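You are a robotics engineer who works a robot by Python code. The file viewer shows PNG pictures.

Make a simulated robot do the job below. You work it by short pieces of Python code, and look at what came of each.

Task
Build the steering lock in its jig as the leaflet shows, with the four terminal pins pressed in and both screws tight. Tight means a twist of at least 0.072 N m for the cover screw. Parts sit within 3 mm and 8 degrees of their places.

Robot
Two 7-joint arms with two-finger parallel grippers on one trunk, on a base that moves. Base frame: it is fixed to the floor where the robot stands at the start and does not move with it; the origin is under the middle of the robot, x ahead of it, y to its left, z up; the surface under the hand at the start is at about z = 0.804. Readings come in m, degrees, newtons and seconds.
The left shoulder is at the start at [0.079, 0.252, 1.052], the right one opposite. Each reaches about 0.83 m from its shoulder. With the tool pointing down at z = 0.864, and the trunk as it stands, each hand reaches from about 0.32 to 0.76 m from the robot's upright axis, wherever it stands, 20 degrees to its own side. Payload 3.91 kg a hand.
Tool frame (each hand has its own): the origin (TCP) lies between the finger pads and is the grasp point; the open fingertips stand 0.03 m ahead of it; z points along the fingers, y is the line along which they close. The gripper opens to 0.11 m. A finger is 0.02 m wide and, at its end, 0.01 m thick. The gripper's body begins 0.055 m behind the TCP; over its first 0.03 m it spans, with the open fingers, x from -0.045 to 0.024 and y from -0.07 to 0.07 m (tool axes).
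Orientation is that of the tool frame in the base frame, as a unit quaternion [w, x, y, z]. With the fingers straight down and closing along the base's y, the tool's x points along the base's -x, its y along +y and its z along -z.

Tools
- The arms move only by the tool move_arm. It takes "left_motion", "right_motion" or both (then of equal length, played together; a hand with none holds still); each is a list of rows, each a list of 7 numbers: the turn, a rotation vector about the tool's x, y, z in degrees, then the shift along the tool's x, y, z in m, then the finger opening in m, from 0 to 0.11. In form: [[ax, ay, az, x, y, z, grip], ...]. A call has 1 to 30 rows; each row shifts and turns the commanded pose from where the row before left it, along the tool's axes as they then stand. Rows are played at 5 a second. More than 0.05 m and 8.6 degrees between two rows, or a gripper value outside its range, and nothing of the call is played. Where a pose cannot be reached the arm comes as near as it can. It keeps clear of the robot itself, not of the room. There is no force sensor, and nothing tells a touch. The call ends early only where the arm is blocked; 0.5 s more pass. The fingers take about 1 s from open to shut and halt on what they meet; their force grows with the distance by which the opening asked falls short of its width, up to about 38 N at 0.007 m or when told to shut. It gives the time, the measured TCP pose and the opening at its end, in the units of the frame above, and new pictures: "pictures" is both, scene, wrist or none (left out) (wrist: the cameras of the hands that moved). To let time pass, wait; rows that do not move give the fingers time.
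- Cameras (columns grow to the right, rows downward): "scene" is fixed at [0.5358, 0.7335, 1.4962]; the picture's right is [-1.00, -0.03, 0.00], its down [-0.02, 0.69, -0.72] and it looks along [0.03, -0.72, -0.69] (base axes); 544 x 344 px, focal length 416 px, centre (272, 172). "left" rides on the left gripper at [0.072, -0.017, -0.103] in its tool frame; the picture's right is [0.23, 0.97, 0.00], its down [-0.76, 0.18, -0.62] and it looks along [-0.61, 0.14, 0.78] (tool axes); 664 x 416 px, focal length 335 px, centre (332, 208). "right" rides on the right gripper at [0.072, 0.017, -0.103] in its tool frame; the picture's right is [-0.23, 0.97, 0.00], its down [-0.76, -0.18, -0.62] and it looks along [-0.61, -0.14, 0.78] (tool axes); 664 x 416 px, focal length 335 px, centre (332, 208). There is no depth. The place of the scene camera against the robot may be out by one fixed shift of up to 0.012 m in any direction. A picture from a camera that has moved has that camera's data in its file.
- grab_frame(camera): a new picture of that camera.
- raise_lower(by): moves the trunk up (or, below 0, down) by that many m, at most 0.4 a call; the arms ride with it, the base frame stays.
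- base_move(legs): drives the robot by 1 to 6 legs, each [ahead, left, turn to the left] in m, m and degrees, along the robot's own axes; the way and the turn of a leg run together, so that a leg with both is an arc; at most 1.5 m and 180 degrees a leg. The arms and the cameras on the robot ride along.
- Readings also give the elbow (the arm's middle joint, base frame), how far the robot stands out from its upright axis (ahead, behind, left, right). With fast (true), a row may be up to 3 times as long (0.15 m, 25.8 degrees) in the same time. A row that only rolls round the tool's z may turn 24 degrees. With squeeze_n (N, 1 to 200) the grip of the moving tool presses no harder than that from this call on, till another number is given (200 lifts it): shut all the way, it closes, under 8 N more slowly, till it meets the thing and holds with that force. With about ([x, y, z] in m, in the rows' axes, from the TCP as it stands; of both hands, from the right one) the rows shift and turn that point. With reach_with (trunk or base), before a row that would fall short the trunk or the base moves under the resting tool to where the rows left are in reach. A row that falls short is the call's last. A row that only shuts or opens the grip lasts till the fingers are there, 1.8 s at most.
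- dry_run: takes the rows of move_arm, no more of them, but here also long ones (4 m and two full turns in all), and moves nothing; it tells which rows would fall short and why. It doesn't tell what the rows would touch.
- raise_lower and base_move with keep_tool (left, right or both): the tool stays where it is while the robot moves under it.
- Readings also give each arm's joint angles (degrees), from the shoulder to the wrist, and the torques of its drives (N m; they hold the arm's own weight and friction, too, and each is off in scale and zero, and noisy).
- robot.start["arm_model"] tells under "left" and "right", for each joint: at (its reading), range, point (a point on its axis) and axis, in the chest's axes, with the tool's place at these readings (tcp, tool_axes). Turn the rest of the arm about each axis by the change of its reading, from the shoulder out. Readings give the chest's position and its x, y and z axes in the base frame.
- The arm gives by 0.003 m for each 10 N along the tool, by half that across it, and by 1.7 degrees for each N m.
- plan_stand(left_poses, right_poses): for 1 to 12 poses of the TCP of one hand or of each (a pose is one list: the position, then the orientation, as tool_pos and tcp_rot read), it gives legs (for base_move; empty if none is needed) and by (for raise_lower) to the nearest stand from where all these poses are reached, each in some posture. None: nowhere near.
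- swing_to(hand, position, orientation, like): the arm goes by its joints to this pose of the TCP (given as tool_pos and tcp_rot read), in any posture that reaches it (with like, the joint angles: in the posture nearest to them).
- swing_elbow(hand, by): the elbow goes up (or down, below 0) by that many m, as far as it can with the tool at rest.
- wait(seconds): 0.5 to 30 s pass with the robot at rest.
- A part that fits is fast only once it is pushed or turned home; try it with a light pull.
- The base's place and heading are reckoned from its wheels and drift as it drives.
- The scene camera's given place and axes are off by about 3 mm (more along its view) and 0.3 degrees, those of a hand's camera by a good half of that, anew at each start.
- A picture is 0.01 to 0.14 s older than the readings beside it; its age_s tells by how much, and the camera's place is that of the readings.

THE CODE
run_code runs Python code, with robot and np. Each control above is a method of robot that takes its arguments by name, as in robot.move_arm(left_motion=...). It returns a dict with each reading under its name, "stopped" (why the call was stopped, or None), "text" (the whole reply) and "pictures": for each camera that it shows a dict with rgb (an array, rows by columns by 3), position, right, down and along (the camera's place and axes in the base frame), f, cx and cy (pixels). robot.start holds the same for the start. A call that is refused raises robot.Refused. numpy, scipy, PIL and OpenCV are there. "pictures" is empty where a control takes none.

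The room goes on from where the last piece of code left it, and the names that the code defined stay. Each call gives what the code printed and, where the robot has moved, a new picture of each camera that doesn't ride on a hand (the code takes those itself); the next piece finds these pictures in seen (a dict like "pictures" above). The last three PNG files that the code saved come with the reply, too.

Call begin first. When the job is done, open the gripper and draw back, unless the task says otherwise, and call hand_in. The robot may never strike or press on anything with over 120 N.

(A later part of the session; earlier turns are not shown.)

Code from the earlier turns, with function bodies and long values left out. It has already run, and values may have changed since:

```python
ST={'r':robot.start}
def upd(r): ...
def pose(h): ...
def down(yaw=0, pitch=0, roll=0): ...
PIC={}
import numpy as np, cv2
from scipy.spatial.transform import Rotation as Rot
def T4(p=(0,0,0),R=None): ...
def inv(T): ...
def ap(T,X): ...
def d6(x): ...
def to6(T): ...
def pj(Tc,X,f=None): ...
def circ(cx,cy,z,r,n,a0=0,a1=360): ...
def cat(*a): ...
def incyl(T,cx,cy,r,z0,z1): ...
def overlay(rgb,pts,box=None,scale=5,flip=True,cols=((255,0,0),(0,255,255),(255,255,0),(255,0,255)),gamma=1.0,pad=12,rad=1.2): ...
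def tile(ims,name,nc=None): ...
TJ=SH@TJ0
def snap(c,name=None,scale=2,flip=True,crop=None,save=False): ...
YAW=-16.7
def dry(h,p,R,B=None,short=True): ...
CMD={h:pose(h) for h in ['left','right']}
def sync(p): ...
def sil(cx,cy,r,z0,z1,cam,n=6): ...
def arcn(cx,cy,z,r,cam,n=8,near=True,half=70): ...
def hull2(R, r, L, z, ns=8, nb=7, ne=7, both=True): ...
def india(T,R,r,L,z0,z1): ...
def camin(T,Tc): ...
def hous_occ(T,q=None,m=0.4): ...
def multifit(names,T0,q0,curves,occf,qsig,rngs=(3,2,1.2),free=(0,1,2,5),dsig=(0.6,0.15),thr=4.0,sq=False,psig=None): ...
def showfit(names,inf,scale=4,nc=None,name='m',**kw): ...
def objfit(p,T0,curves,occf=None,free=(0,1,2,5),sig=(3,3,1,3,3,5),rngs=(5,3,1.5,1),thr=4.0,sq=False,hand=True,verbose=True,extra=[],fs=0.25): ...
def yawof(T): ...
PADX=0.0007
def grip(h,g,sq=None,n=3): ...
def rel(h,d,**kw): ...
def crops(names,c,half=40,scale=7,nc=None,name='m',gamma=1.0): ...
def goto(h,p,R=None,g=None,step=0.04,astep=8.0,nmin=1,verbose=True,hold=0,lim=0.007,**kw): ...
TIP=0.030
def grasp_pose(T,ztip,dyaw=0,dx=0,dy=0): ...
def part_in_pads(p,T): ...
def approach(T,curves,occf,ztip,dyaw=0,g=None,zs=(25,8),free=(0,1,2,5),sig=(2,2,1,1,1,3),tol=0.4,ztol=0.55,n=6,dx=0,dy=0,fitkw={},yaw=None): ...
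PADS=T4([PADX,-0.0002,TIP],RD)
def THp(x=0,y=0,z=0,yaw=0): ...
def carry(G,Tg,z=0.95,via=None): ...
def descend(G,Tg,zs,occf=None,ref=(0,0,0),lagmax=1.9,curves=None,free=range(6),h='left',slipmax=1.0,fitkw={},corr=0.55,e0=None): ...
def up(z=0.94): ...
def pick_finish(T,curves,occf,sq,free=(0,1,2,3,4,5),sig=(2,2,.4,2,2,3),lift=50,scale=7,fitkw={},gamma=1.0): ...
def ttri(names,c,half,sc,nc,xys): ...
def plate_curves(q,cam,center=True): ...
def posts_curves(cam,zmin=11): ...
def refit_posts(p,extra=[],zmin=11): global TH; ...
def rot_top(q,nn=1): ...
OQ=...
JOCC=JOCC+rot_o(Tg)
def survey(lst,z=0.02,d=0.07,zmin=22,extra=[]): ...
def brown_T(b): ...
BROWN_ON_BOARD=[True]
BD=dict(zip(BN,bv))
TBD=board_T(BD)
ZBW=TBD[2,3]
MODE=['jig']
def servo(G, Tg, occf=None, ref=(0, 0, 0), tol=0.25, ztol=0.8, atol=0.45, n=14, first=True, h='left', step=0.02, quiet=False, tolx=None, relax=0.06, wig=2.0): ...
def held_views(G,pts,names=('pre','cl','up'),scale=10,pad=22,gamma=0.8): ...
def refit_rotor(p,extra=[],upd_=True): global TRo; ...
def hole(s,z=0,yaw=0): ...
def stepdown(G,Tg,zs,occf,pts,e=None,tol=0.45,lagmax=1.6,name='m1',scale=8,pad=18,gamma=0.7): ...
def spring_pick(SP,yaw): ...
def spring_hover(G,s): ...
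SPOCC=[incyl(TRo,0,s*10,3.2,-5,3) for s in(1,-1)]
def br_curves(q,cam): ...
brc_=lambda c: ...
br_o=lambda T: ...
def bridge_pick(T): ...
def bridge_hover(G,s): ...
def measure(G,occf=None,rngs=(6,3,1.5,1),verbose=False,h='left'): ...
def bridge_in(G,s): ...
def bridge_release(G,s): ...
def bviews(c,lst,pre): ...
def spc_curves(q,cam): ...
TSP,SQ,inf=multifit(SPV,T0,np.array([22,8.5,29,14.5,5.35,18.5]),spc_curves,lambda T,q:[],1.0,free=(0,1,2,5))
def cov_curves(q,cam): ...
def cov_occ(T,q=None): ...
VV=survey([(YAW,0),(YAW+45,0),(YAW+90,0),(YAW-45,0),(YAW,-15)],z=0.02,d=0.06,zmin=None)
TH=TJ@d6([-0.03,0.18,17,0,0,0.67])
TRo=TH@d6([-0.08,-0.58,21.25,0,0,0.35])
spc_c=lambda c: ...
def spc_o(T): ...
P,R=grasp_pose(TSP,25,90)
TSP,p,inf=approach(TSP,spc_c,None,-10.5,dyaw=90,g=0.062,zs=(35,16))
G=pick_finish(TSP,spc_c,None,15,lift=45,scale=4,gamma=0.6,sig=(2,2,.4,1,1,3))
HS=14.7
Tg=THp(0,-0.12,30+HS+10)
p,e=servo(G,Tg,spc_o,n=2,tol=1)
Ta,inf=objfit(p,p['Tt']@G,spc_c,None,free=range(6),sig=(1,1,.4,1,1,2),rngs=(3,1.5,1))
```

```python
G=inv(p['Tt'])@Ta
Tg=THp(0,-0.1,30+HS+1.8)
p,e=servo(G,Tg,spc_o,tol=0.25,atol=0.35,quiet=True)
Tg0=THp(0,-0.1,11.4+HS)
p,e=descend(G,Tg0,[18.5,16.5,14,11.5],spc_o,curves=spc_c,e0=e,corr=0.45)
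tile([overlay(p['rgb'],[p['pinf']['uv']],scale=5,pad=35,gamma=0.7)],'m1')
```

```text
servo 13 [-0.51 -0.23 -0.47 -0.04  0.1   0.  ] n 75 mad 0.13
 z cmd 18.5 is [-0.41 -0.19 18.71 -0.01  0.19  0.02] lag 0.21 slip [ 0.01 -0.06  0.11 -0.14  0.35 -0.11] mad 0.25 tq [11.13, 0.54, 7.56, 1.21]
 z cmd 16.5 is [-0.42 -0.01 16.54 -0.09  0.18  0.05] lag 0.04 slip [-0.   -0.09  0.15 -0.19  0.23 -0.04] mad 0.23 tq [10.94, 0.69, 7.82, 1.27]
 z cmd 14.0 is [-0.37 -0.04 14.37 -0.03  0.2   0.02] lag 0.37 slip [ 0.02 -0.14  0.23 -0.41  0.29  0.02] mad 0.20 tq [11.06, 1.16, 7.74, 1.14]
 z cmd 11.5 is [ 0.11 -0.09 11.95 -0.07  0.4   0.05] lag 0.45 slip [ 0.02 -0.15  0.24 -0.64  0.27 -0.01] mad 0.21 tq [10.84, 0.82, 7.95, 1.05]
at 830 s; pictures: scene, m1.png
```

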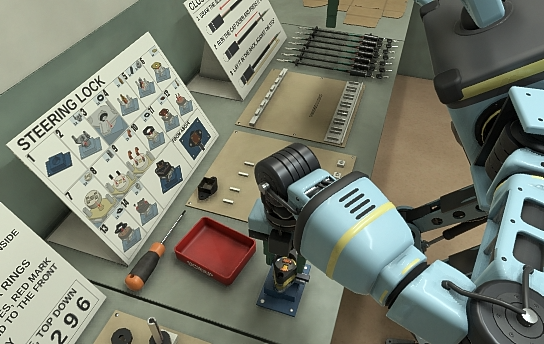

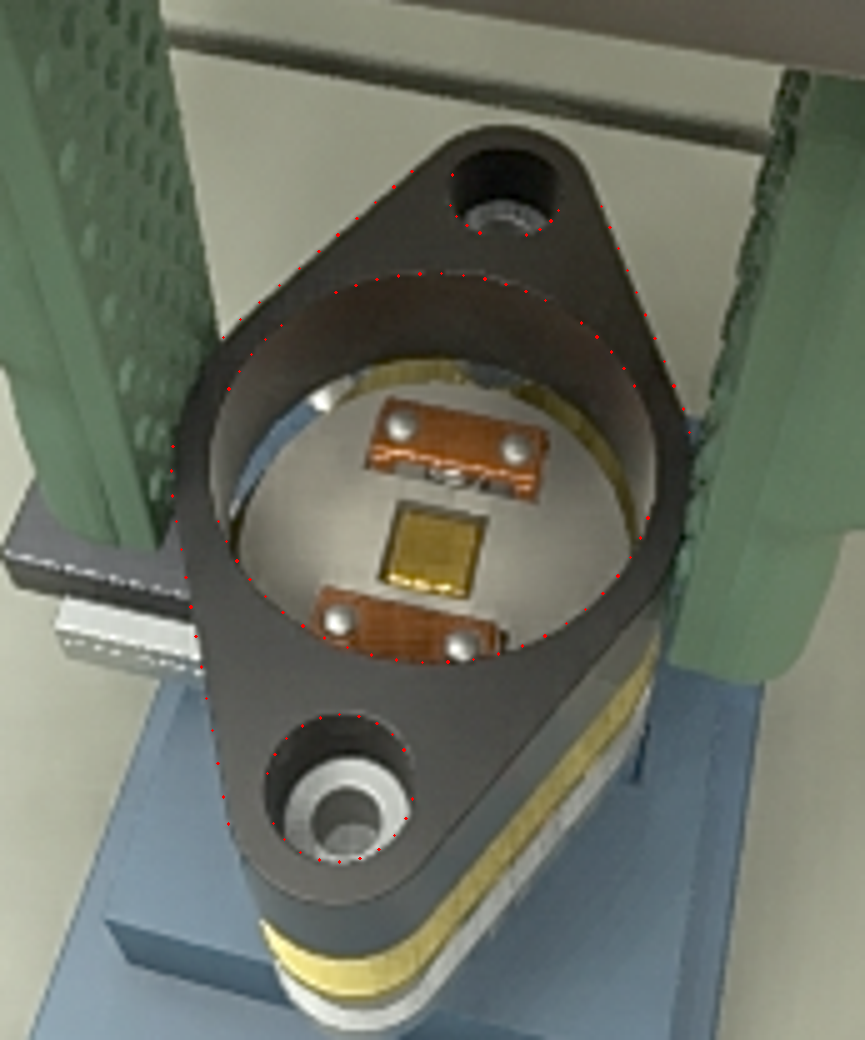

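```python
p,e=descend(G,Tg0,[9.5,7.5,5,2.5,0.5,-1],spc_o,curves=spc_c,e0=e,corr=0.45)
print(to6(inv(TH)@p['part']))
tile([overlay(p['rgb'],[p['pinf']['uv']],scale=5,pad=35,gamma=0.7)],'m1')
```

```text
z cmd 9.5 is [-0.07 -0.14  9.76 -0.1   0.19  0.02] lag 0.26 slip [ 0.03 -0.13  0.23 -0.66  0.42  0.  ] mad 0.16 tq [11.5, 0.45, 7.86, 1.2]
 z cmd 7.5 is [-0.47 -0.2   8.23 -0.12  0.17  0.05] lag 0.73 slip [ 0.02 -0.11  0.16 -0.59  0.5  -0.11] mad 0.19 tq [11.03, 0.14, 7.67, 1.15]
 z cmd 5.0 is [-0.48 -0.24  5.45 -0.12  0.17  0.01] lag 0.45 slip [-0.04 -0.01  0.01 -0.35  0.35 -0.22] mad 0.19 tq [11.07, 1.0, 7.94, 1.36]
 z cmd 2.5 is [ 0.18  0.57  3.26 -0.14  0.47  0.06] lag 0.76 slip [ 0.03 -0.13  0.22 -0.83  0.51 -0.1 ] mad 0.18 tq [11.21, 1.03, 8.23, 1.57]
 z cmd 0.5 is [-0.18  0.51  1.26 -0.08  0.14  0.01] lag 0.76 slip [ 0.01 -0.17  0.18 -0.43  0.25  0.04] mad 0.19 tq [11.12, 1.05, 7.73, 0.93]
 z cmd -1.0 is [ 0.06 -0.25 -0.01 -0.12  0.1   0.04] lag 0.99 slip [ 0.04 -0.23  0.27 -0.51  0.2   0.07] mad 0.16 tq [11.15, 0.71, 7.91, 0.83]
[ 0.089  -0.5781 26.3633 -0.6321  0.2983  0.1116]
at 833 s; pictures: scene, m1.png
```

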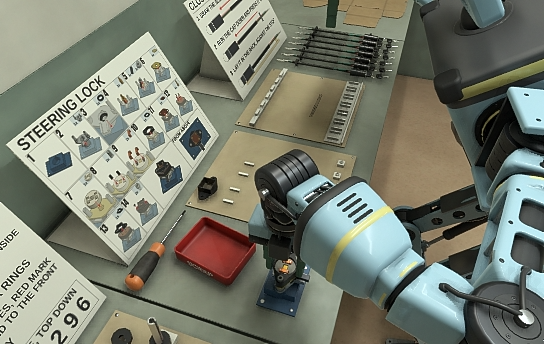

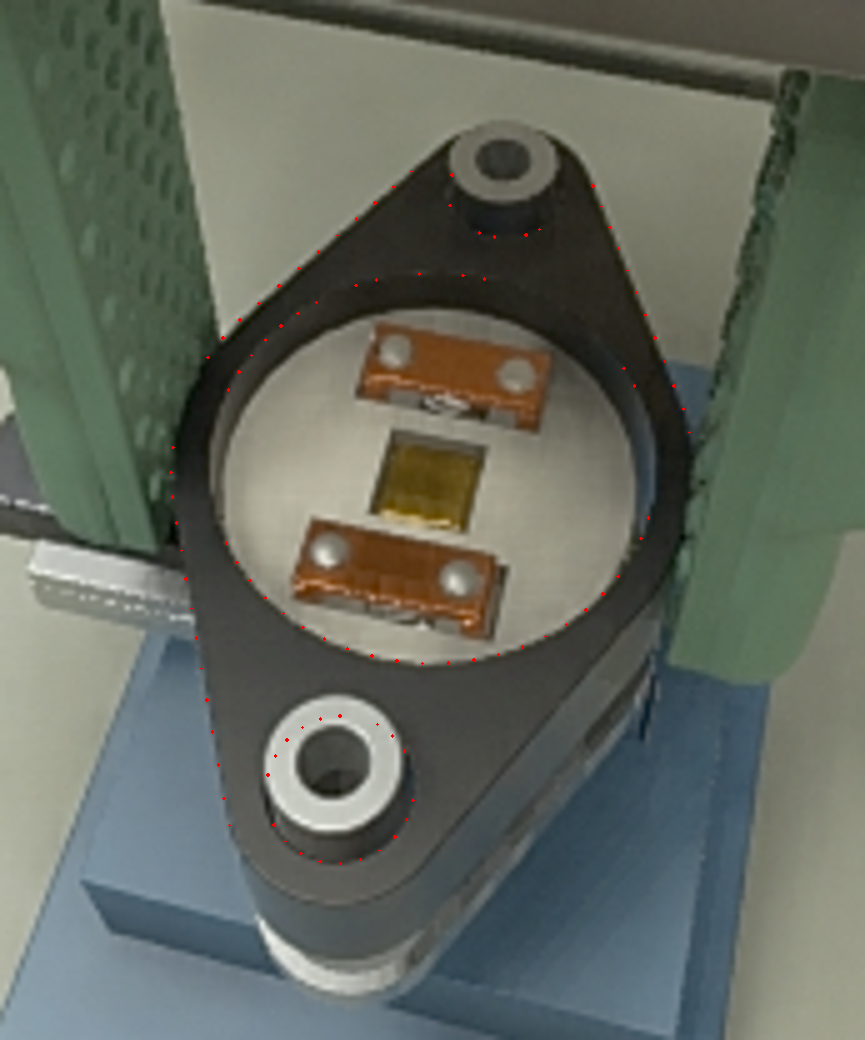

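```python
r=grip('left',0.06);assert r['left_grip_width']>0.055
rel('left',(0,0,25),hold=1,step=0.012,verbose=False)
JOCC.append(india(TH,22.8,9.2,29,11,26.6))
grip('left',0.09)
VV=survey([(YAW+90,0),(YAW+45,0),(YAW,0),(YAW-45,0),(YAW,20)],z=0.025,d=0.06,zmin=None)
def posts2(cam,z0=26.5):
    c=[]
    for s in(1,-1): c+=[circ(0,s*29,29.92,2.57,14),circ(0,s*29,29.92,4.95,18)]
    return cat(*c)
def spc_top(q,cam):
    return cat(hull2(q[0],q[1],29,0,10,9,9),circ(0,0,0,q[5],36))
for v in VV:
    p=PIC[v]
    T,inf=objfit(p,TH,posts2,None,free=(0,1,5),sig=(.5,.5,.3,.3,.3,.5),rngs=(2,1.2),verbose=False);print(np.round(to6(inv(TJ)@T),2),inf['n'],round(inf['mad'],2))
    T2,inf=objfit(p,T@d6([0,0,26.2,0,0,0]),lambda c:spc_top(SQ,c),None,extra=hous_occ(TH)[3:],free=(0,1,2,5),sig=(.5,.5,.5,.3,.3,.5),rngs=(2,1.2),verbose=False);print('    spacer',np.round(to6(inv(T)@T2),2),inf['n'],round(inf['mad'],2))
crops(VV,ap(TH,[0,0,0.02]),half=75,scale=3,nc=3,name='m1',gamma=0.7)
```

```text
grip 0.0605 None
grip 0.0902 None
locate [ 0.25  0.65  0.06  0.12  0.22 -0.13] n [110] mad 0.14 sd [0.05 0.05 0.16 0.12 0.12 0.05]
locate [ 0.16 -0.62 -0.39 -0.02 -0.03 -0.09] n [104] mad 0.10 sd [0.05 0.04 0.13 0.09 0.13 0.04]
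locate [ 0.04  0.11  0.42 -0.11  0.05  0.2 ] n [112] mad 0.14 sd [0.05 0.06 0.12 0.13 0.13 0.04]
locate [-0.46  0.11  0.31 -0.16  0.12 -0.29] n [100] mad 0.10 sd [0.05 0.07 0.13 0.16 0.11 0.06]
locate [-0.17 -0.79 -0.11  0.09  0.03  0.38] n [88] mad 0.17 sd [0.07 0.06 0.11 0.1  0.11 0.06]
[-0.4   0.3  17.    0.    0.    0.66] [64] 0.11
    spacer [ 0.24 -0.29 25.65  0.    0.   -0.27] [107] 0.29
[-0.11  0.13 17.    0.    0.    0.63] [64] 0.15
    spacer [ 0.37 -0.2  25.62  0.    0.    0.14] [107] 0.18
[-0.03  0.13 17.    0.    0.    0.65] [64] 0.09
    spacer [ 0.24 -0.34 25.89  0.    0.    0.  ] [109] 0.11
[-0.2   0.05 17.    0.    0.    0.71] [64] 0.13
    spacer [ 0.29 -0.37 25.83  0.    0.   -0.14] [109] 0.22
[ 0.29  0.26 17.    0.    0.    0.72] [64] 0.15
    spacer [ 0.22 -0.34 25.84  0.    0.    0.02] [106] 0.23
at 844 s; pictures: scene, m1.png
```

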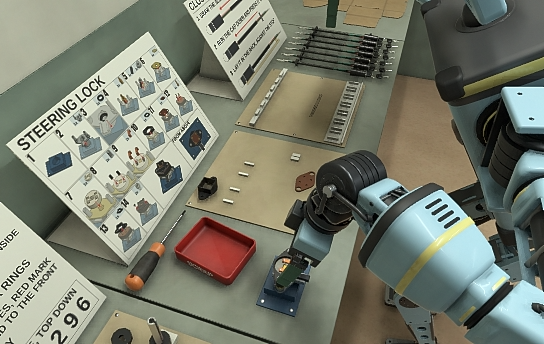

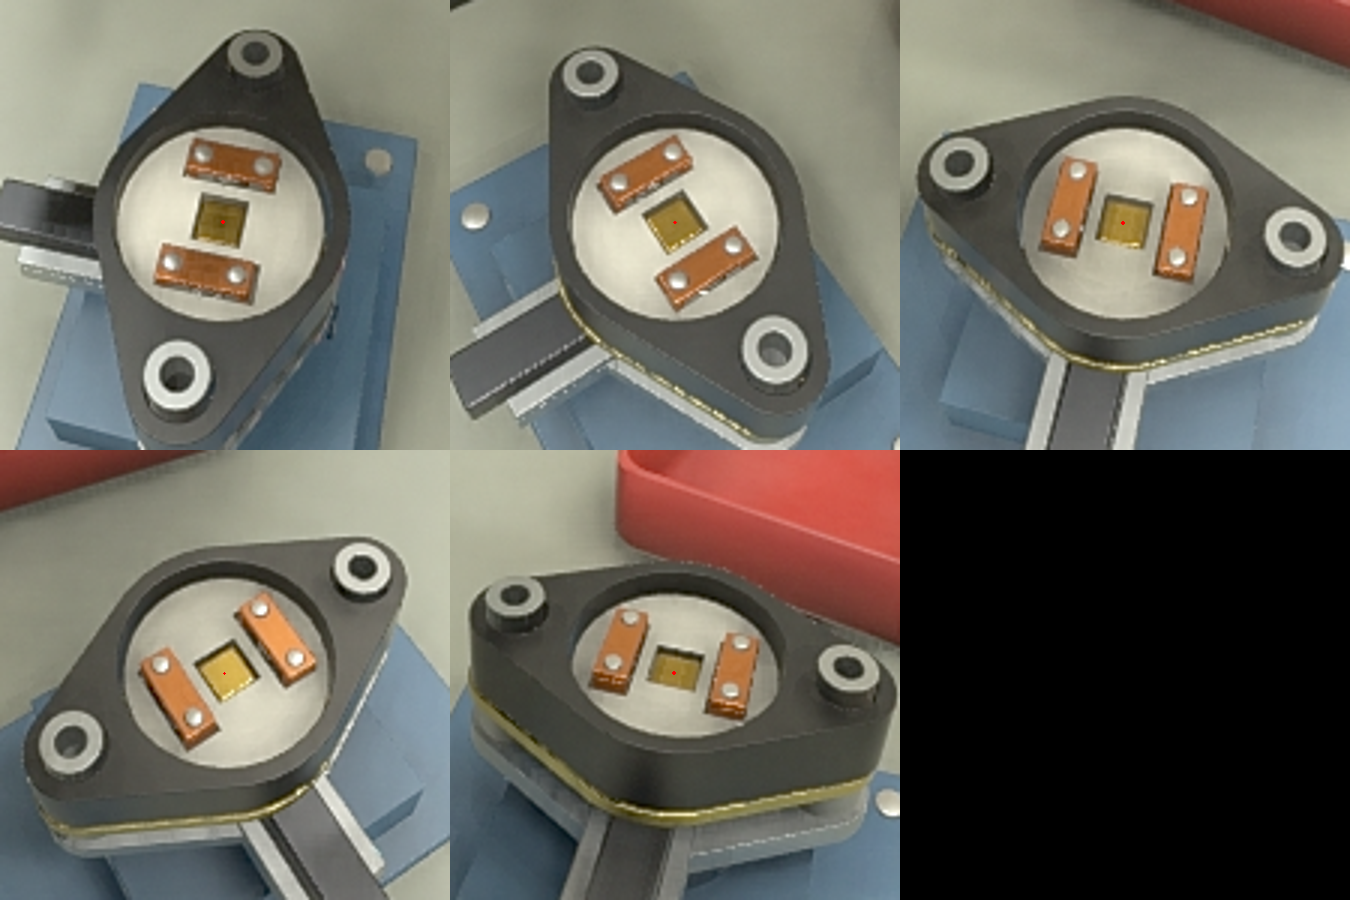

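```python
TH=TJ@d6([-0.08,0.16,17,0,0,0.67]);TSPc=THp(0.27,-0.32,25.85)
goto('left',ap(TH,[0,0,0.1]),down(YAW),verbose=False)
MODE[0]='board'
TU=brown_T(BD);cU=TU[:3,3];print(cU,yawof(TU))
goto('left',[cU[0],cU[1],0.93],down(YAW),verbose=False)
UV=bviews(cU,[(YAW,0,0.055),(YAW+45,0,0.055),(YAW+90,0,0.055),(YAW-45,0,0.055),(YAW,20,0.065),(YAW,-20,0.06)],'u')
crops(UV,cU,half=75,scale=3,nc=3,name='m0',gamma=0.8)
```

```text
[0.4833 0.0499 0.8083] -32.30957505501772
board [ 1.19 -0.04 -1.11  0.26  0.1  -0.22] n [201] mad 0.09 sd [0.05 0.04 0.03 0.02 0.05 0.01]
board [-1.09  1.    0.77 -0.08 -0.11  0.07] n [258] mad 0.14 sd [0.08 0.04 0.04 0.03 0.08 0.01]
board [-0.19 -0.28 -0.37  0.36 -0.3   0.04] n [212] mad 0.20 sd [0.05 0.06 0.05 0.06 0.03 0.02]
board [ 0.15  0.4   1.15 -0.67  0.07 -0.15] n [242] mad 0.13 sd [0.05 0.06 0.05 0.06 0.04 0.01]
board [-0.71 -0.3  -0.67  0.22 -0.03  0.16] n [220] mad 0.09 sd [0.05 0.04 0.03 0.02 0.04 0.02]
board [ 0.22 -0.03  1.66 -0.23  0.49 -0.1 ] n [225] mad 0.12 sd [0.06 0.04 0.04 0.02 0.04 0.02]
at 858 s; pictures: scene, m0.png
```

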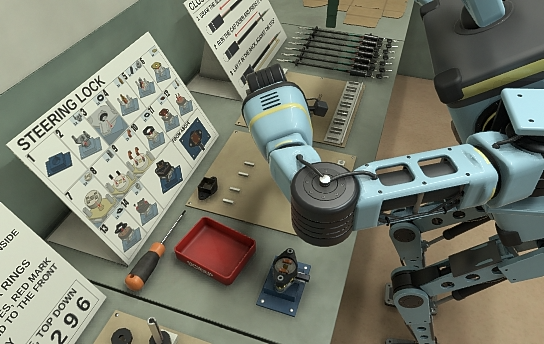

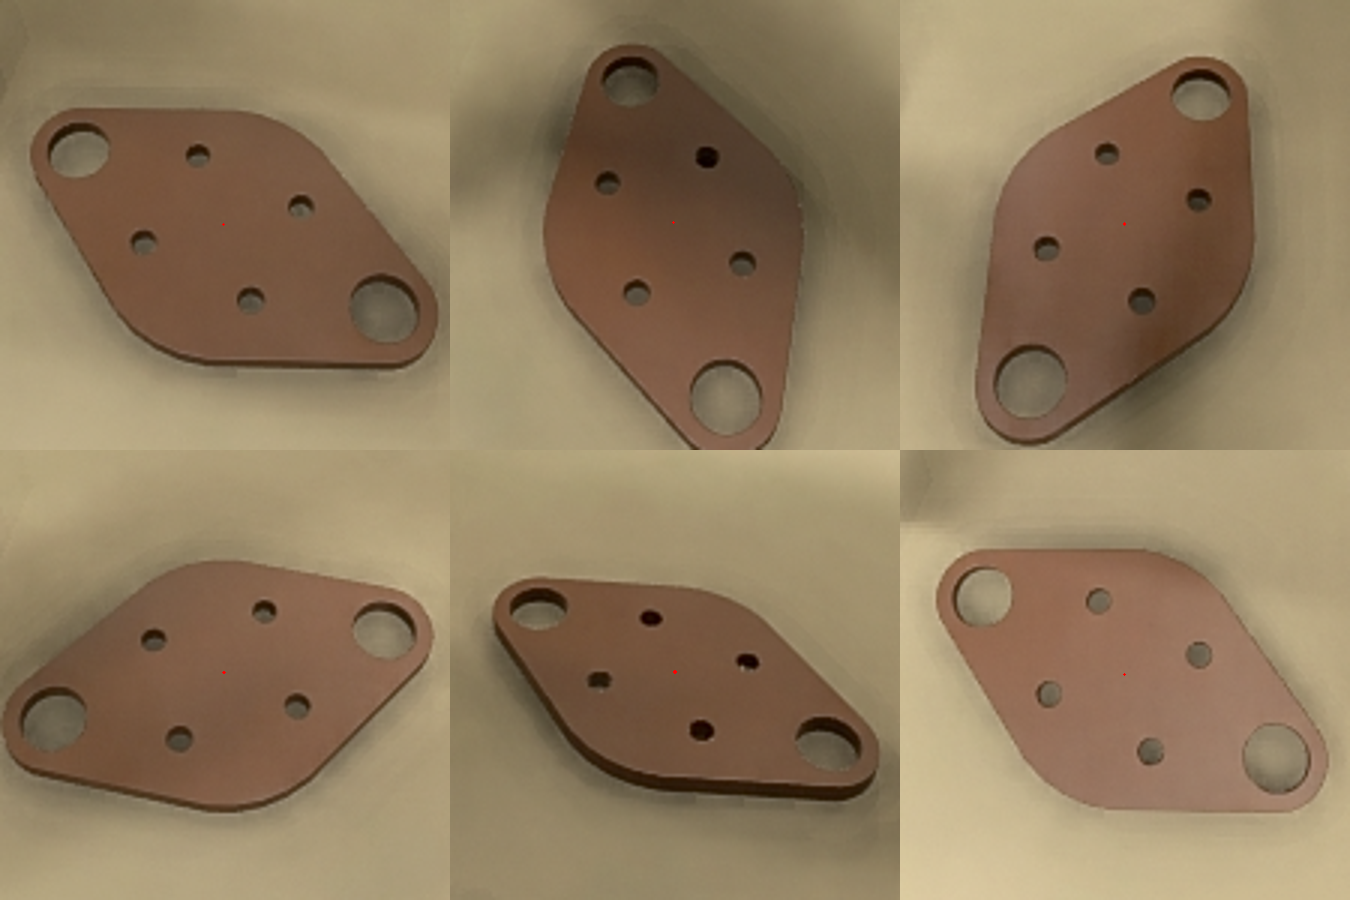

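```python
def brn_curves(q,cam):
    c=[plate_curves([q[0],q[1],29,q[2],q[3],0],cam,False)]
    for sx in(1,-1):
        for sy in(1,-1): c.append(circ(sx*q[4],sy*q[5],0,q[6],12))
    return cat(*c)
TU,UQ,inf=multifit(UV,TU,np.array([21.93,8.47,3.4,5.34,8.,10,2.1]),brn_curves,lambda T,q:[],1.5,free=(0,1,2,5),rngs=(3,2,1.2))
print(UQ,to6(inv(TBD)@TU),inf['sd'][:11]);showfit(UV,inf,scale=3,nc=3,name='m0',gamma=0.8)
cP=ap(TBD,np.array([BD['px'],BD['p3'],12])*1e-3)
up(0.9)
PV=bviews(cP,[(YAW,0,0.05),(YAW+90,0,0.055),(YAW,35,0.06),(YAW+45,30,0.06),(YAW-45,30,0.06)],'pn')
crops(PV,cP,half=32,scale=7,nc=3,name='m1',gamma=0.8)
```

```text
fit n [160, 159, 160, 158, 157, 159] mad 0.15
[21.9477  8.4841  3.2249  5.3471  8.9935 10.0161  2.1732] [  35.3911 -267.1228    3.8357    0.        0.      -15.5761] [0.0187 0.0199 0.0584 0.0178 0.017  0.0168 0.0117 0.0424 0.0416 0.0841 0.0267]
board [ 0.83  0.03 -0.71  0.09 -0.29 -0.04] n [294] mad 0.18 sd [0.06 0.04 0.03 0.03 0.06 0.01]
board [-1.96 -0.84 -0.97  0.38 -0.16 -0.21] n [174] mad 0.23 sd [0.17 0.09 0.14 0.09 0.15 0.04]
left at [0.4219 0.1187 0.8701] err mm [20.  -7.3  4.5] rot err [-11.53  21.65  55.78] grip 0.0902 t 863.9
!!! SHORT None ['left hand out of reach, approached as far as the arm can: row 5 (row 5: joint 4 at its end (1 is at the shoulder); short by 0.003 m and 5.0 degrees)']
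Traceback (most recent call last):
  File "code115", line 10, in <module>
    PV=bviews(cP,[(YAW,0,0.05),(YAW+90,0,0.055),(YAW,35,0.06),(YAW+45,30,0.06),(YAW-45,30,0.06)],'pn')
  File "code103", line 7, in bviews
    R=down(y,pt);goto('left',np.array(c)-R@np.array([0,0,d]),R,hold=1,verbose=False)
                 ~~~~^^^^^^^^^^^^^^^^^^^^^^^^^^^^^^^^^^^^^^^^^^^^^^^^^^^^^^^^^^^^^^^
  File "code40", line 21, in goto
    print('!!! SHORT',r['stopped'],[l for l in r['text'].split('\n') if 'reach' in l or 'block' in l]);CMD[h]=(p1,R1);raise RuntimeError('short')
                                                                                                                      ^^^^^^^^^^^^^^^^^^^^^^^^^^^
RuntimeError: short
at 864 s; pictures: scene, m0.png
```

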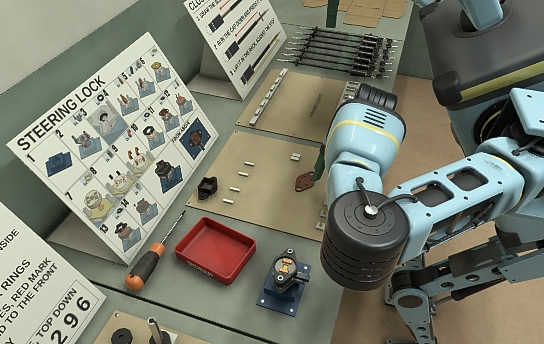

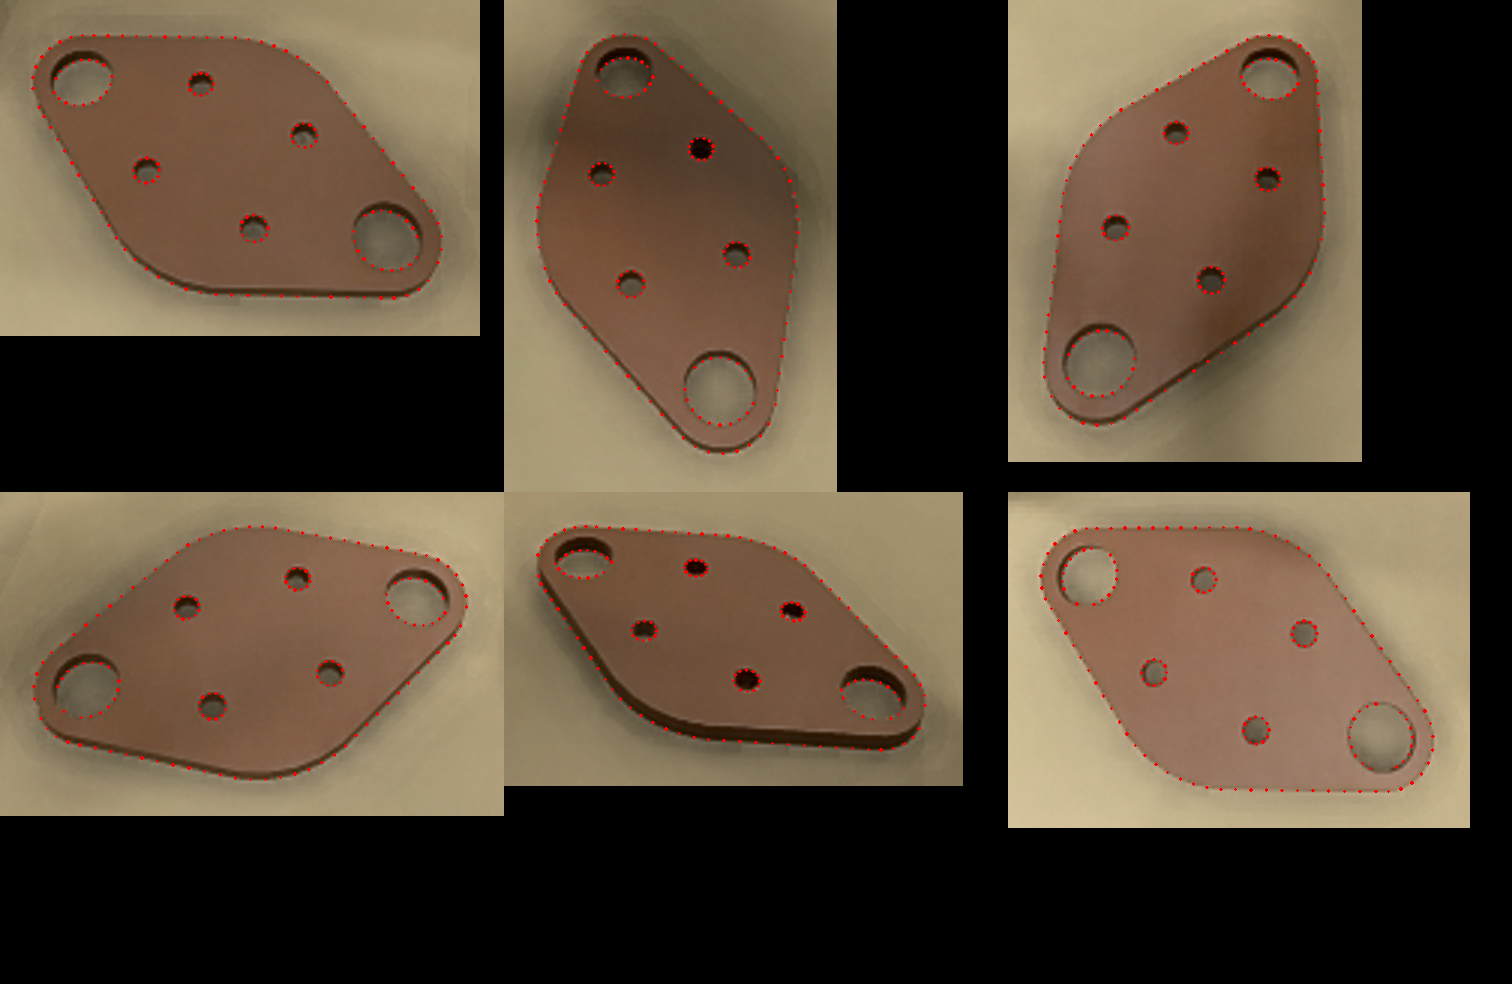

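```python
goto('left',cP+[0,0,0.075],down(YAW+45),verbose=False)
def bviews(c,lst,pre):
    out=[]
    for i,(y,pt,d) in enumerate(lst):
        R=down(y,pt);P=np.array(c)-R@np.array([0,0,d])
        t=dry('left',P,R)
        if 'every row' not in t: print('skip',y,pt,t[:120]);continue
        goto('left',P,R,hold=1,verbose=False)
        try:
            p=measure(None,verbose=True);sync(p)
        except RuntimeError as ex:
            p=snap('left','a')
        PIC[pre+str(i)]=p;out.append(pre+str(i))
    return out
PV=['pn0','pn1']+bviews(cP,[(YAW+90,30,0.065),(YAW+130,30,0.065),(YAW+60,20,0.06),(YAW-60,25,0.065)],'pm')
crops(PV,cP,half=32,scale=7,nc=3,name='m1',gamma=0.8)
```

```text
board [ 2.46 -0.76 -0.49  0.07  0.69  0.26] n [273] mad 0.18 sd [0.04 0.06 0.07 0.02 0.02 0.02]
skip 113.3 30 left hand would fall short: row 1, 2, 3 (row 1: joint 1, 7 at its end (1 is at the shoulder); short by 0.005 m and 14.0 
board [-1.84  0.57 -0.99 -0.34 -0.61 -0.34] n [234] mad 0.16 sd [0.05 0.06 0.07 0.03 0.04 0.03]
skip -76.7 25 left hand would fall short: row 2, 3, 4, 5, 6, 7, 8 (row 2: joint 4 at its end (1 is at the shoulder); short by 0.006 m
at 869 s; pictures: scene, m1.png
```

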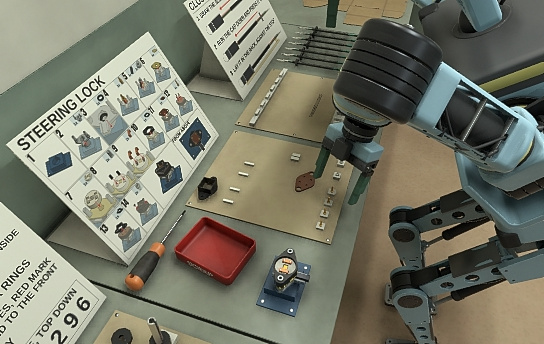

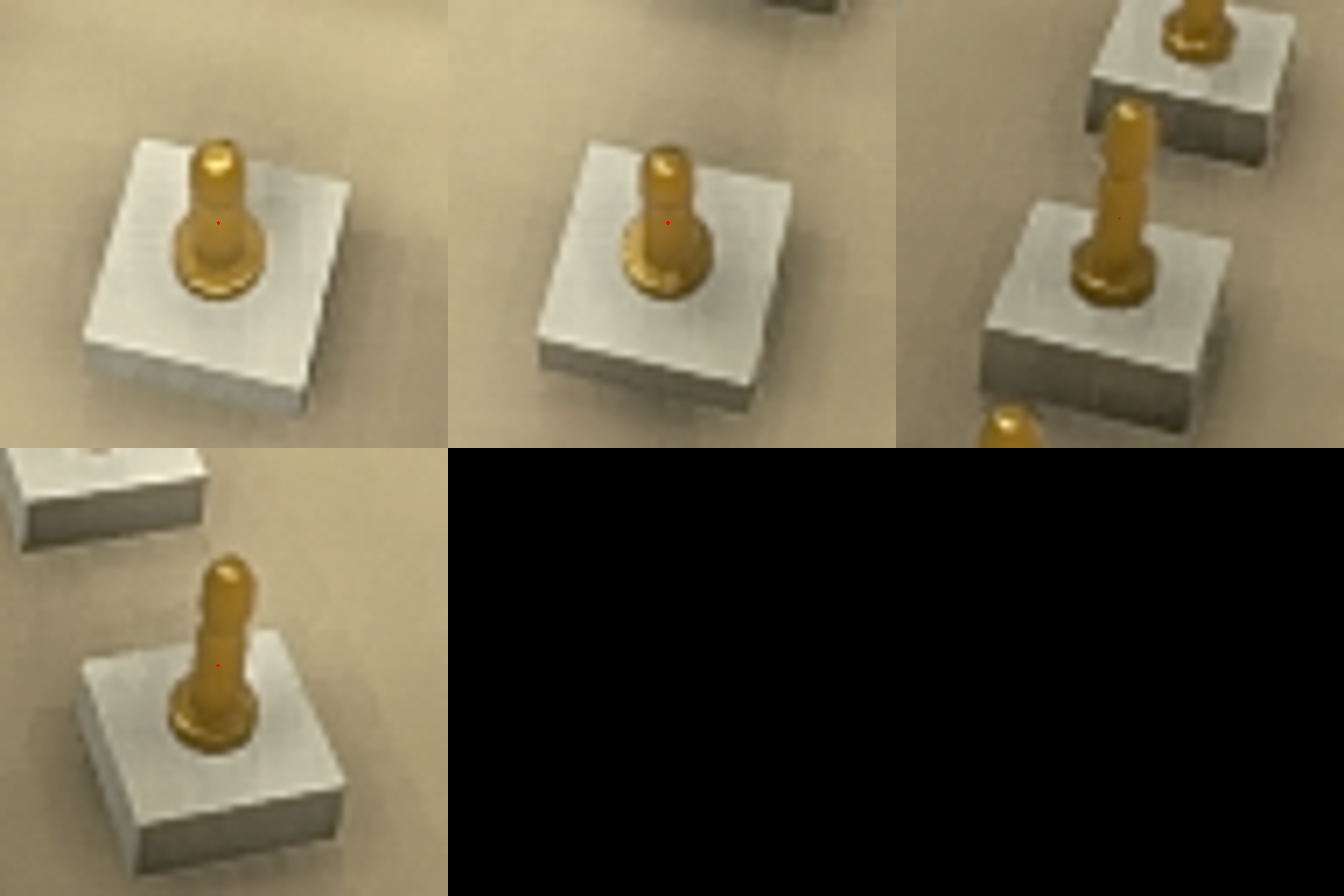

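```python
print(ST['r']['left_joint angles'] if 'left_joint angles' in ST['r'] else [k for k in ST['r']])
def pin_curves(q,cam,zmin=None):
    r,rc,hc,H=q[:4]
    c=[sil(0,0,r,hc+1.0,H-2.0,cam,14),arcn(0,0,0.1,rc,cam,10,True,80),arcn(0,0,hc,rc,cam,10,False,85)]
    # rounded top: sphere outline
    cam=np.array(cam,float);ctr=np.array([0,0,H-r]);v=cam-ctr;v/=np.linalg.norm(v);u=np.cross([0,0,1],v);u/=np.linalg.norm(u);w=np.cross(v,u)
    a=np.radians(np.linspace(25,155,7));P=ctr+r*(np.cos(a)[:,None]*u+np.sin(a)[:,None]*w);P2=ctr+r*(np.cos(a+0.02)[:,None]*u+np.sin(a+0.02)[:,None]*w)
    c.append(np.stack([P,P2],1)*1e-3)
    return cat(*c)
print(circ(0,0,0,2,4))
def pin_occ(T,q=None):
    r,rc,hc,H=(PQ_ if q is None else q)[:4]
    return [incyl(T,0,0,r-0.2,hc,H-1.5)]
T0=TBD@T4(np.array([BD['px'],BD['p3'],6])*1e-3)
Xt,e1=ttri(PV,cP,32,7,3,[(217,163),(667,168),(1130,122),(228,580)]);print(ap(inv(T0),Xt)*1e3,e1)
TP3,PQ_,inf=multifit(PV,T0,np.array([1.95,3.3,1.3,ap(inv(T0),Xt)[2]*1e3+1.9]),pin_curves,pin_occ,0.7,free=(0,1),rngs=(2.5,1.5,1.2))
print(PQ_,to6(inv(T0)@TP3),inf['sd'][:6]);showfit(PV,inf,scale=9,nc=4,name='m0',pad=10)
```

```text
[163.3, 22.8, -126.8, 140.4, 92.6, -69.5, 157.4]
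[[[ 0.002   0.      0.    ]
  [ 0.002   0.0001  0.    ]]

 [[ 0.      0.002   0.    ]
  [-0.0001  0.002   0.    ]]

 [[-0.002   0.      0.    ]
  [-0.002  -0.0001  0.    ]]

 [[-0.     -0.002   0.    ]
  [ 0.0001 -0.002   0.    ]]]
[-0.2723  0.2024 15.0132] [[-0.3 -0.7]
 [-0.4  0.7]
 [ 0.1  0.1]
 [-0.4 -0.2]]
fit n [47, 50, 51, 51] mad 0.14
[ 1.8827  3.3257  1.945  16.0552] [0.0378 0.0484 0.     0.     0.     0.    ] [0.0178 0.0357 0.1563 0.0977 0.0506 0.0658]
at 869 s; pictures: m0.png
```

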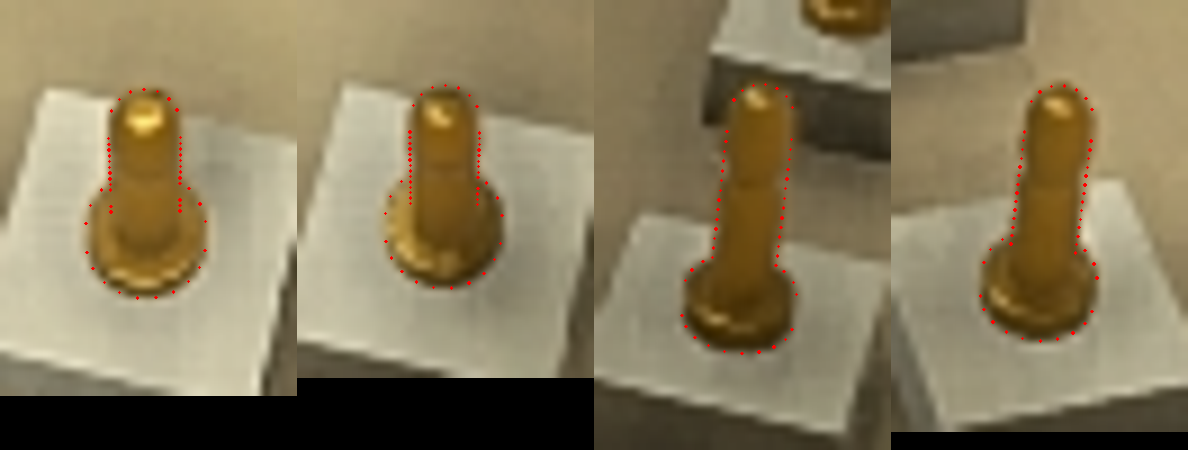

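```python
PINQ=PQ_.copy()
goto('left',[0.46,0.08,0.91],down(YAW+20),verbose=False)
goto('left',[0.50,0.10,0.92],down(YAW),verbose=False)
print(ST['r']['left_joint angles'],[ (k,v) for k,v in ST['r'].items() if 'elbow' in k])
print(robot.start['arm_model']['left'])
```

```text
[144.8, 42.6, -105.3, 119.4, 104.3, -82.3, 65.0] [('left_elbow', [0.4283, 0.3992, 1.142]), ('right_elbow', [0.3366, -0.4524, 1.1754])]
{'at': [145.62, 40.57, -60.94, 121.6, 131.3, -114.5, 95.09], 'range': [[-66.0, 170.0], [-23.0, 147.0], [-147.0, 147.0], [2.0, 144.0], [-164.0, 164.0], [-115.0, 115.0], [-172.0, 172.0]], 'point': [[0.02, 0.182, 0.0], [0.02, 0.252, 0.0], [0.0628, 0.3169, 0.0626], [0.1604, 0.4485, 0.2309], [0.1413, 0.3656, 0.2886], [0.0801, 0.1763, 0.3522], [0.11, 0.1763, 0.306]], 'axis': [[0.0, -1.0, 0.0], [-0.8253, 0.0, 0.5647], [-0.429, -0.6504, -0.6269], [0.8998, -0.3689, -0.2329], [0.2928, 0.9063, -0.3047], [-0.8369, 0.0887, -0.5401], [-0.5423, 0.0001, 0.8402]], 'slides': [False, False, False, False, False, False, False], 'tcp': [0.1832, 0.1762, 0.1926], 'tool_axes': [[-0.8402, 0.0, -0.5423], [0.0001, 1.0, -0.0001], [0.5423, -0.0001, -0.8402]]}
at 872 s; pictures: scene
```

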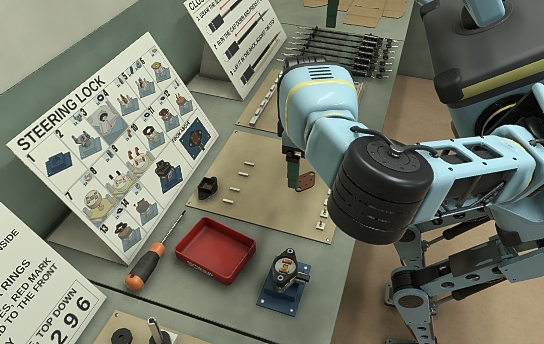

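```python
r=upd(robot.swing_elbow(hand='left',by=-0.09));print(r['left_joint angles'],r['left_elbow'],pose('left')[0]-CMD['left'][0])
goto('left',[0.48,0.06,0.91],down(YAW),verbose=False)
p=measure(None,verbose=True);sync(p)
cW=ap(TBD,np.array([BD['px'],BD['s1'],14])*1e-3);print(cW)
goto('left',cW+[0,0,0.08],down(YAW),verbose=False)
WV=bviews(cW,[(YAW,0,0.05),(YAW+45,0,0.05),(YAW+80,0,0.055),(YAW+60,20,0.06),(YAW,-20,0.05),(YAW-40,0,0.05)],'w')
crops(WV,cW,half=32,scale=7,nc=3,name='m1',gamma=0.8);print(ST['r']['left_joint angles'])
```

```text
[122.7, 43.2, -79.0, 119.4, 95.5, -99.6, 68.2] [0.4428, 0.401, 1.0556] [ 0.      0.0008 -0.0013]
board [-0.52  0.14 -0.6   0.09  0.21  0.06] n [253] mad 0.09 sd [0.1  0.06 0.04 0.02 0.06 0.01]
[0.4098 0.0328 0.8184]
board [ 1.53 -1.22  0.18  0.08  0.06  0.14] n [300] mad 0.28 sd [0.07 0.05 0.06 0.03 0.05 0.02]
board [ 0.75 -0.81  0.48 -0.01  0.11 -0.22] n [310] mad 0.25 sd [0.06 0.04 0.06 0.03 0.05 0.02]
board [ 0.64  0.92  0.91  0.18 -0.01  0.19] n [165] mad 0.08 sd [0.08 0.07 0.08 0.05 0.08 0.02]
board [-0.14 -0.03 -1.59  0.14 -0.14 -0.23] n [178] mad 0.19 sd [0.1  0.08 0.14 0.06 0.1  0.03]
board [ 0.25  1.66  1.35 -0.24 -0.14 -0.19] n [295] mad 0.20 sd [0.05 0.06 0.1  0.03 0.04 0.02]
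board [ 0.43  0.03 -0.77 -0.47  0.54  0.36] n [207] mad 0.09 sd [0.08 0.05 0.06 0.04 0.08 0.01]
board [-0.95 -0.1   0.86  0.17 -0.31 -0.34] n [215] mad 0.10 sd [0.04 0.07 0.06 0.05 0.03 0.02]
[122.0, 31.0, -88.0, 130.6, 90.3, -92.1, 50.7]
at 884 s; pictures: scene, m1.png
```

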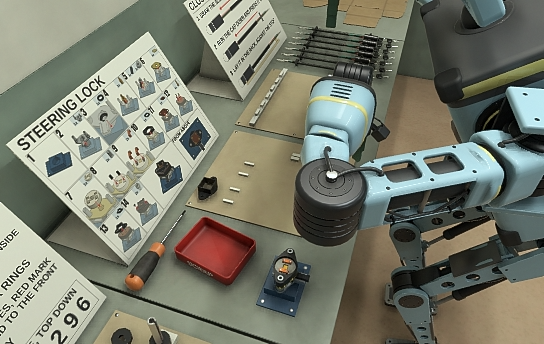

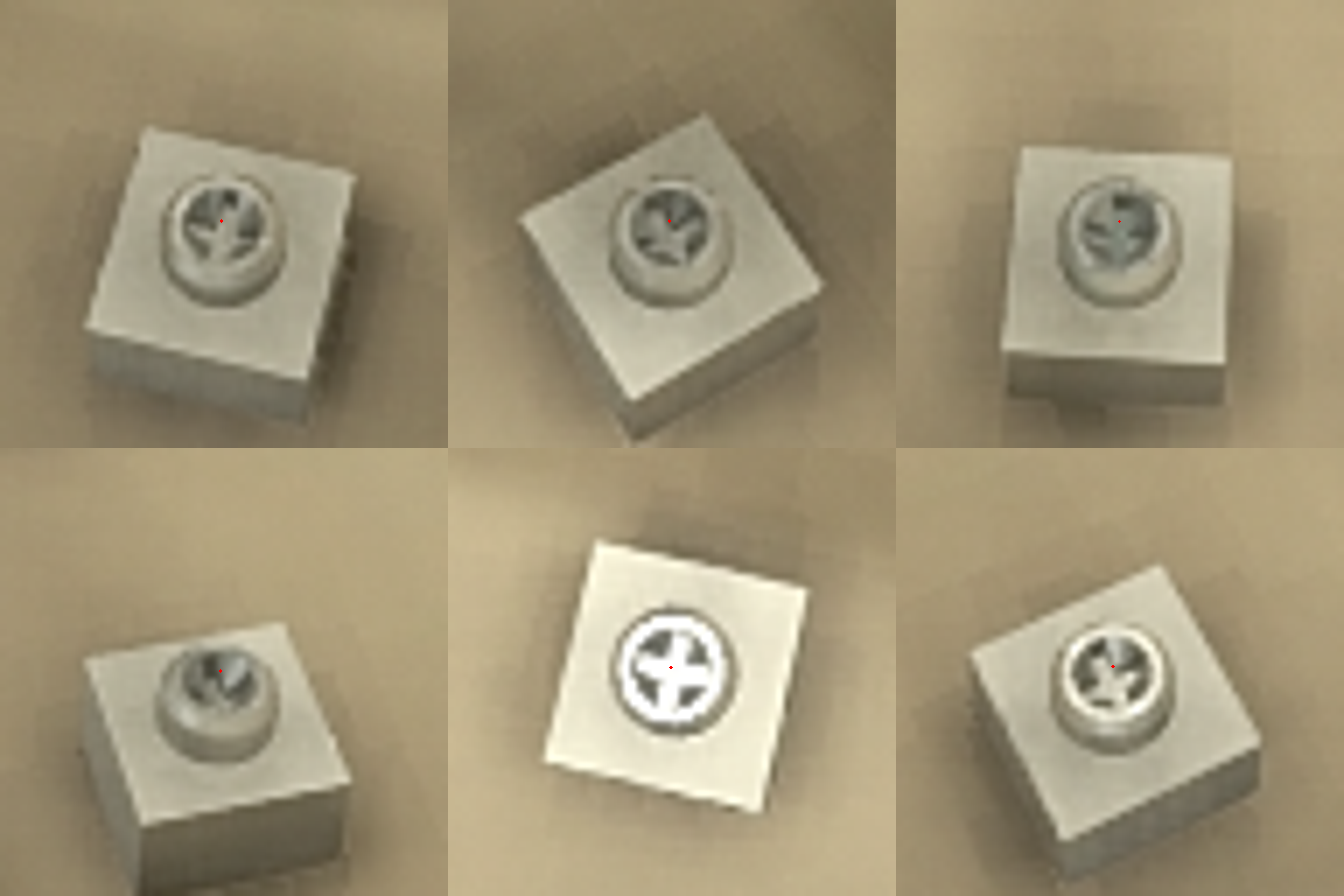

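```python
brn_c=lambda c:brn_curves(UQ,c)
def brn_o(T): return [india(T,22.4,9,29,-4.2,0.3)]
up(0.89)
P,R=grasp_pose(TU,25,90)
goto('left',P,R,g=0.06,verbose=False,step=0.03);print(ST['r']['left_joint angles'])
TU2,p,inf=approach(TU,brn_c,None,-3.3,dyaw=90,g=0.06,zs=(20,7),ztol=0.45,n=8,sig=(2,2,1,1,1,3))
tile([overlay(p['rgb'],[inf['uv']],scale=4,pad=45,gamma=0.8)],'m0')
```

```text
[121.8, 35.3, -89.8, 119.1, 89.4, -90.5, 149.9]
objfit [ 0.13  0.61  1.19 -0.21] sd [0.02 0.05 0.1  0.06] n [156] mad 0.16
objfit [ 0.96 -0.44  0.3  -0.16] sd [0.02 0.05 0.09 0.06] n [155] mad 0.18
 at part: tool err [-0.1  -0.25 -1.74] in pads [ -0.1    0.25   1.56   0.     0.   -89.62] sd [0.02 0.04 0.08 0.06] mad 0.17
at 890 s; pictures: scene, m0.png
```

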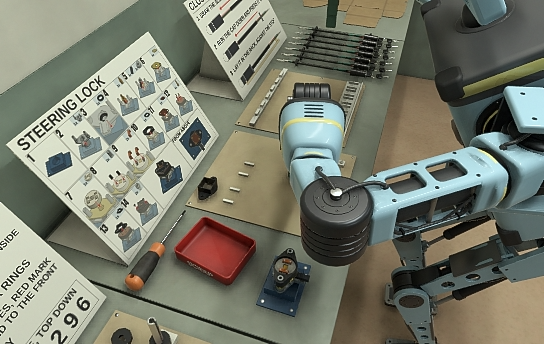

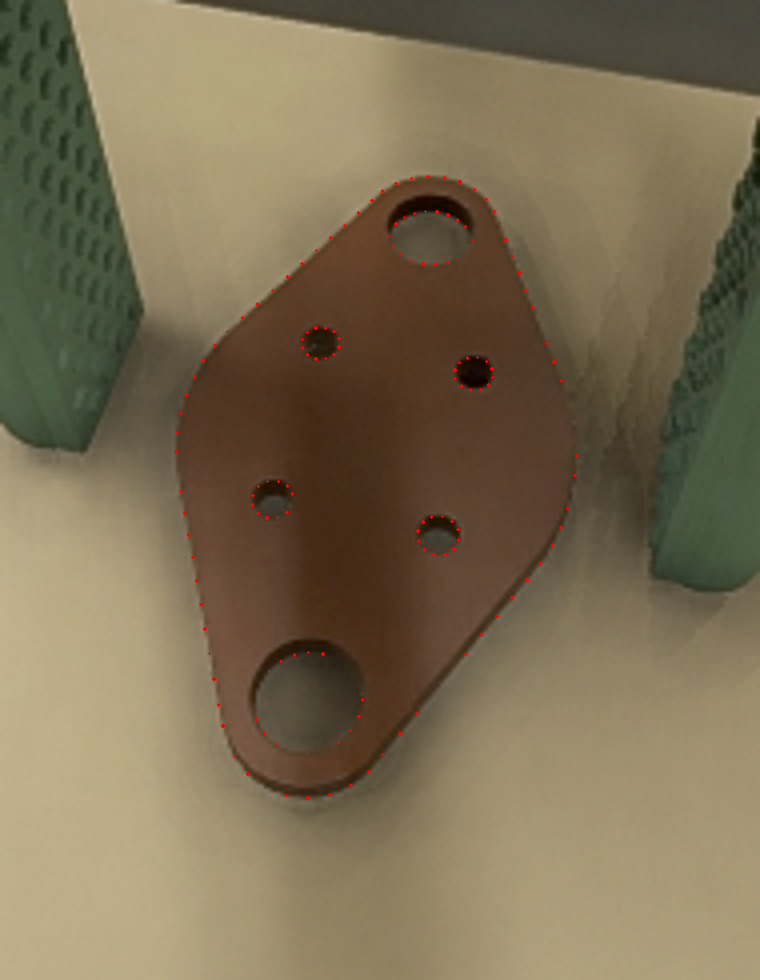

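```python
def tipz(p): return (ap(p['Tt'],[PADX,0,TIP])[2]-ZBW)*1e3
p=measure(None,verbose=True);print('tip over board',tipz(p),'cmd',(CMD['left'][0][2]-TIP-ZBW)*1e3,'read',(pose('left')[0][2]-TIP-ZBW)*1e3,ST['r']['left_joint torques']);sync(p)
for k in range(4):
    dz=0.6-tipz(p)
    if abs(dz)<0.45:break
    rel('left',(0,0,max(dz,-1.6)),hold=1,verbose=False)
    p=measure(None);sync(p)
    T,inf=objfit(p,TU,brn_c,None,free=(0,1,2,5),sig=(1,1,1,1,1,1),verbose=False)
    print('tip',round(tipz(p),2),'in pads',np.round(part_in_pads(p,T),2),ST['r']['left_joint torques'][:4])
```

```text
board [-1.02  0.34 -0.17  0.44 -0.57 -0.24] n [188] mad 0.27 sd [0.04 0.04 0.07 0.06 0.05 0.03]
board [ 1.61  0.64  0.05  0.12 -0.65 -0.35] n [176] mad 0.26 sd [0.04 0.04 0.07 0.07 0.05 0.03]
tip over board 1.8250789110074717 cmd 2.0262288304501164 read 1.7859344779238562 [15.96, 0.89, 7.81, 1.76, 0.07, 0.09, -0.13]
tip 0.75 in pads [ -0.26   0.35   3.17  -0.32   0.92 -89.53] [14.97, 1.29, 7.17, 1.76]
at 890 s; pictures: scene
```

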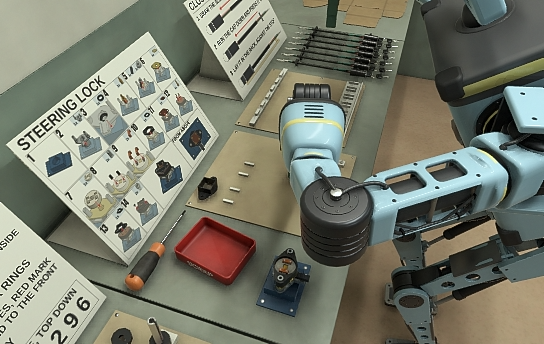

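```python
G0=PADS@d6([0,0.17,3.2,0,0,-90])
p,e=servo(G0,TU,None,tol=0.45,tolx=0.8,ztol=0.45,atol=0.4,n=8,first=False,wig=0)
print(tipz(p))
G=pick_finish(TU,brn_c,None,15,lift=45,scale=4,gamma=0.8,sig=(2,2,.4,1.5,1.5,3))
BROWN_ON_BOARD[0]=False
```

```text
servo 0 [ 0.24  0.19  0.13  0.63 -0.59 -0.61] n 186 mad 0.25
BAD LOCATE 0.28704123287072913 [183] [-0.305  -0.5661  0.7668  0.5155 -0.3908  0.5438]
Traceback (most recent call last):
  File "code122", line 2, in <module>
    p,e=servo(G0,TU,None,tol=0.45,tolx=0.8,ztol=0.45,atol=0.4,n=8,first=False,wig=0)
        ~~~~~^^^^^^^^^^^^^^^^^^^^^^^^^^^^^^^^^^^^^^^^^^^^^^^^^^^^^^^^^^^^^^^^^^^^^^^
  File "code79", line 14, in servo
    p=measure(G,occf,h=h);e=perr(p,G,Tg,ref)
  File "code95", line 5, in measure
    p=_measure(G,occf,rngs,verbose,h)
  File "code93", line 16, in measure
    print('BAD LOCATE',best['inf']['mad'],best['inf']['n'],to6(inv(Trd)@best['Tt']));raise RuntimeError('locate')
                                                                                     ^^^^^^^^^^^^^^^^^^^^^^^^^^^^
RuntimeError: locate
at 891 s; pictures: scene
```

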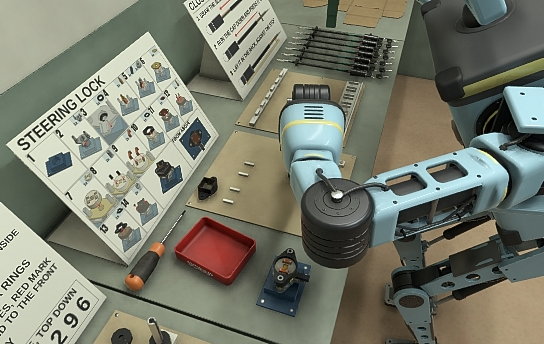

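```python
p=PIC['a'];print('reading tilt',np.degrees(Rot.from_matrix(pose('left')[1]@down(yawof(TU)+90).T).as_rotvec()))
tile([overlay(p['rgb'],[pj(p['Tc'],p['C'][p['inf']['ms'][0][0],0])],scale=2,pad=45,gamma=0.8)],'m0')
p=snap('left','a');T,inf=objfit(p,TU,brn_c,None,free=range(6),sig=(2,2,2,2,2,2));print(np.round(part_in_pads(p,T),2))
```

```text
reading tilt [-0.2209  0.4016  0.5171]
objfit [-0.08  0.27  0.03  0.12 -0.41 -0.08] sd [0.03 0.06 0.15 0.18 0.27 0.06] n [152] mad 0.16
[  0.03   0.43   3.09  -0.22  -0.41 -90.08]
at 891 s; pictures: m0.png
```

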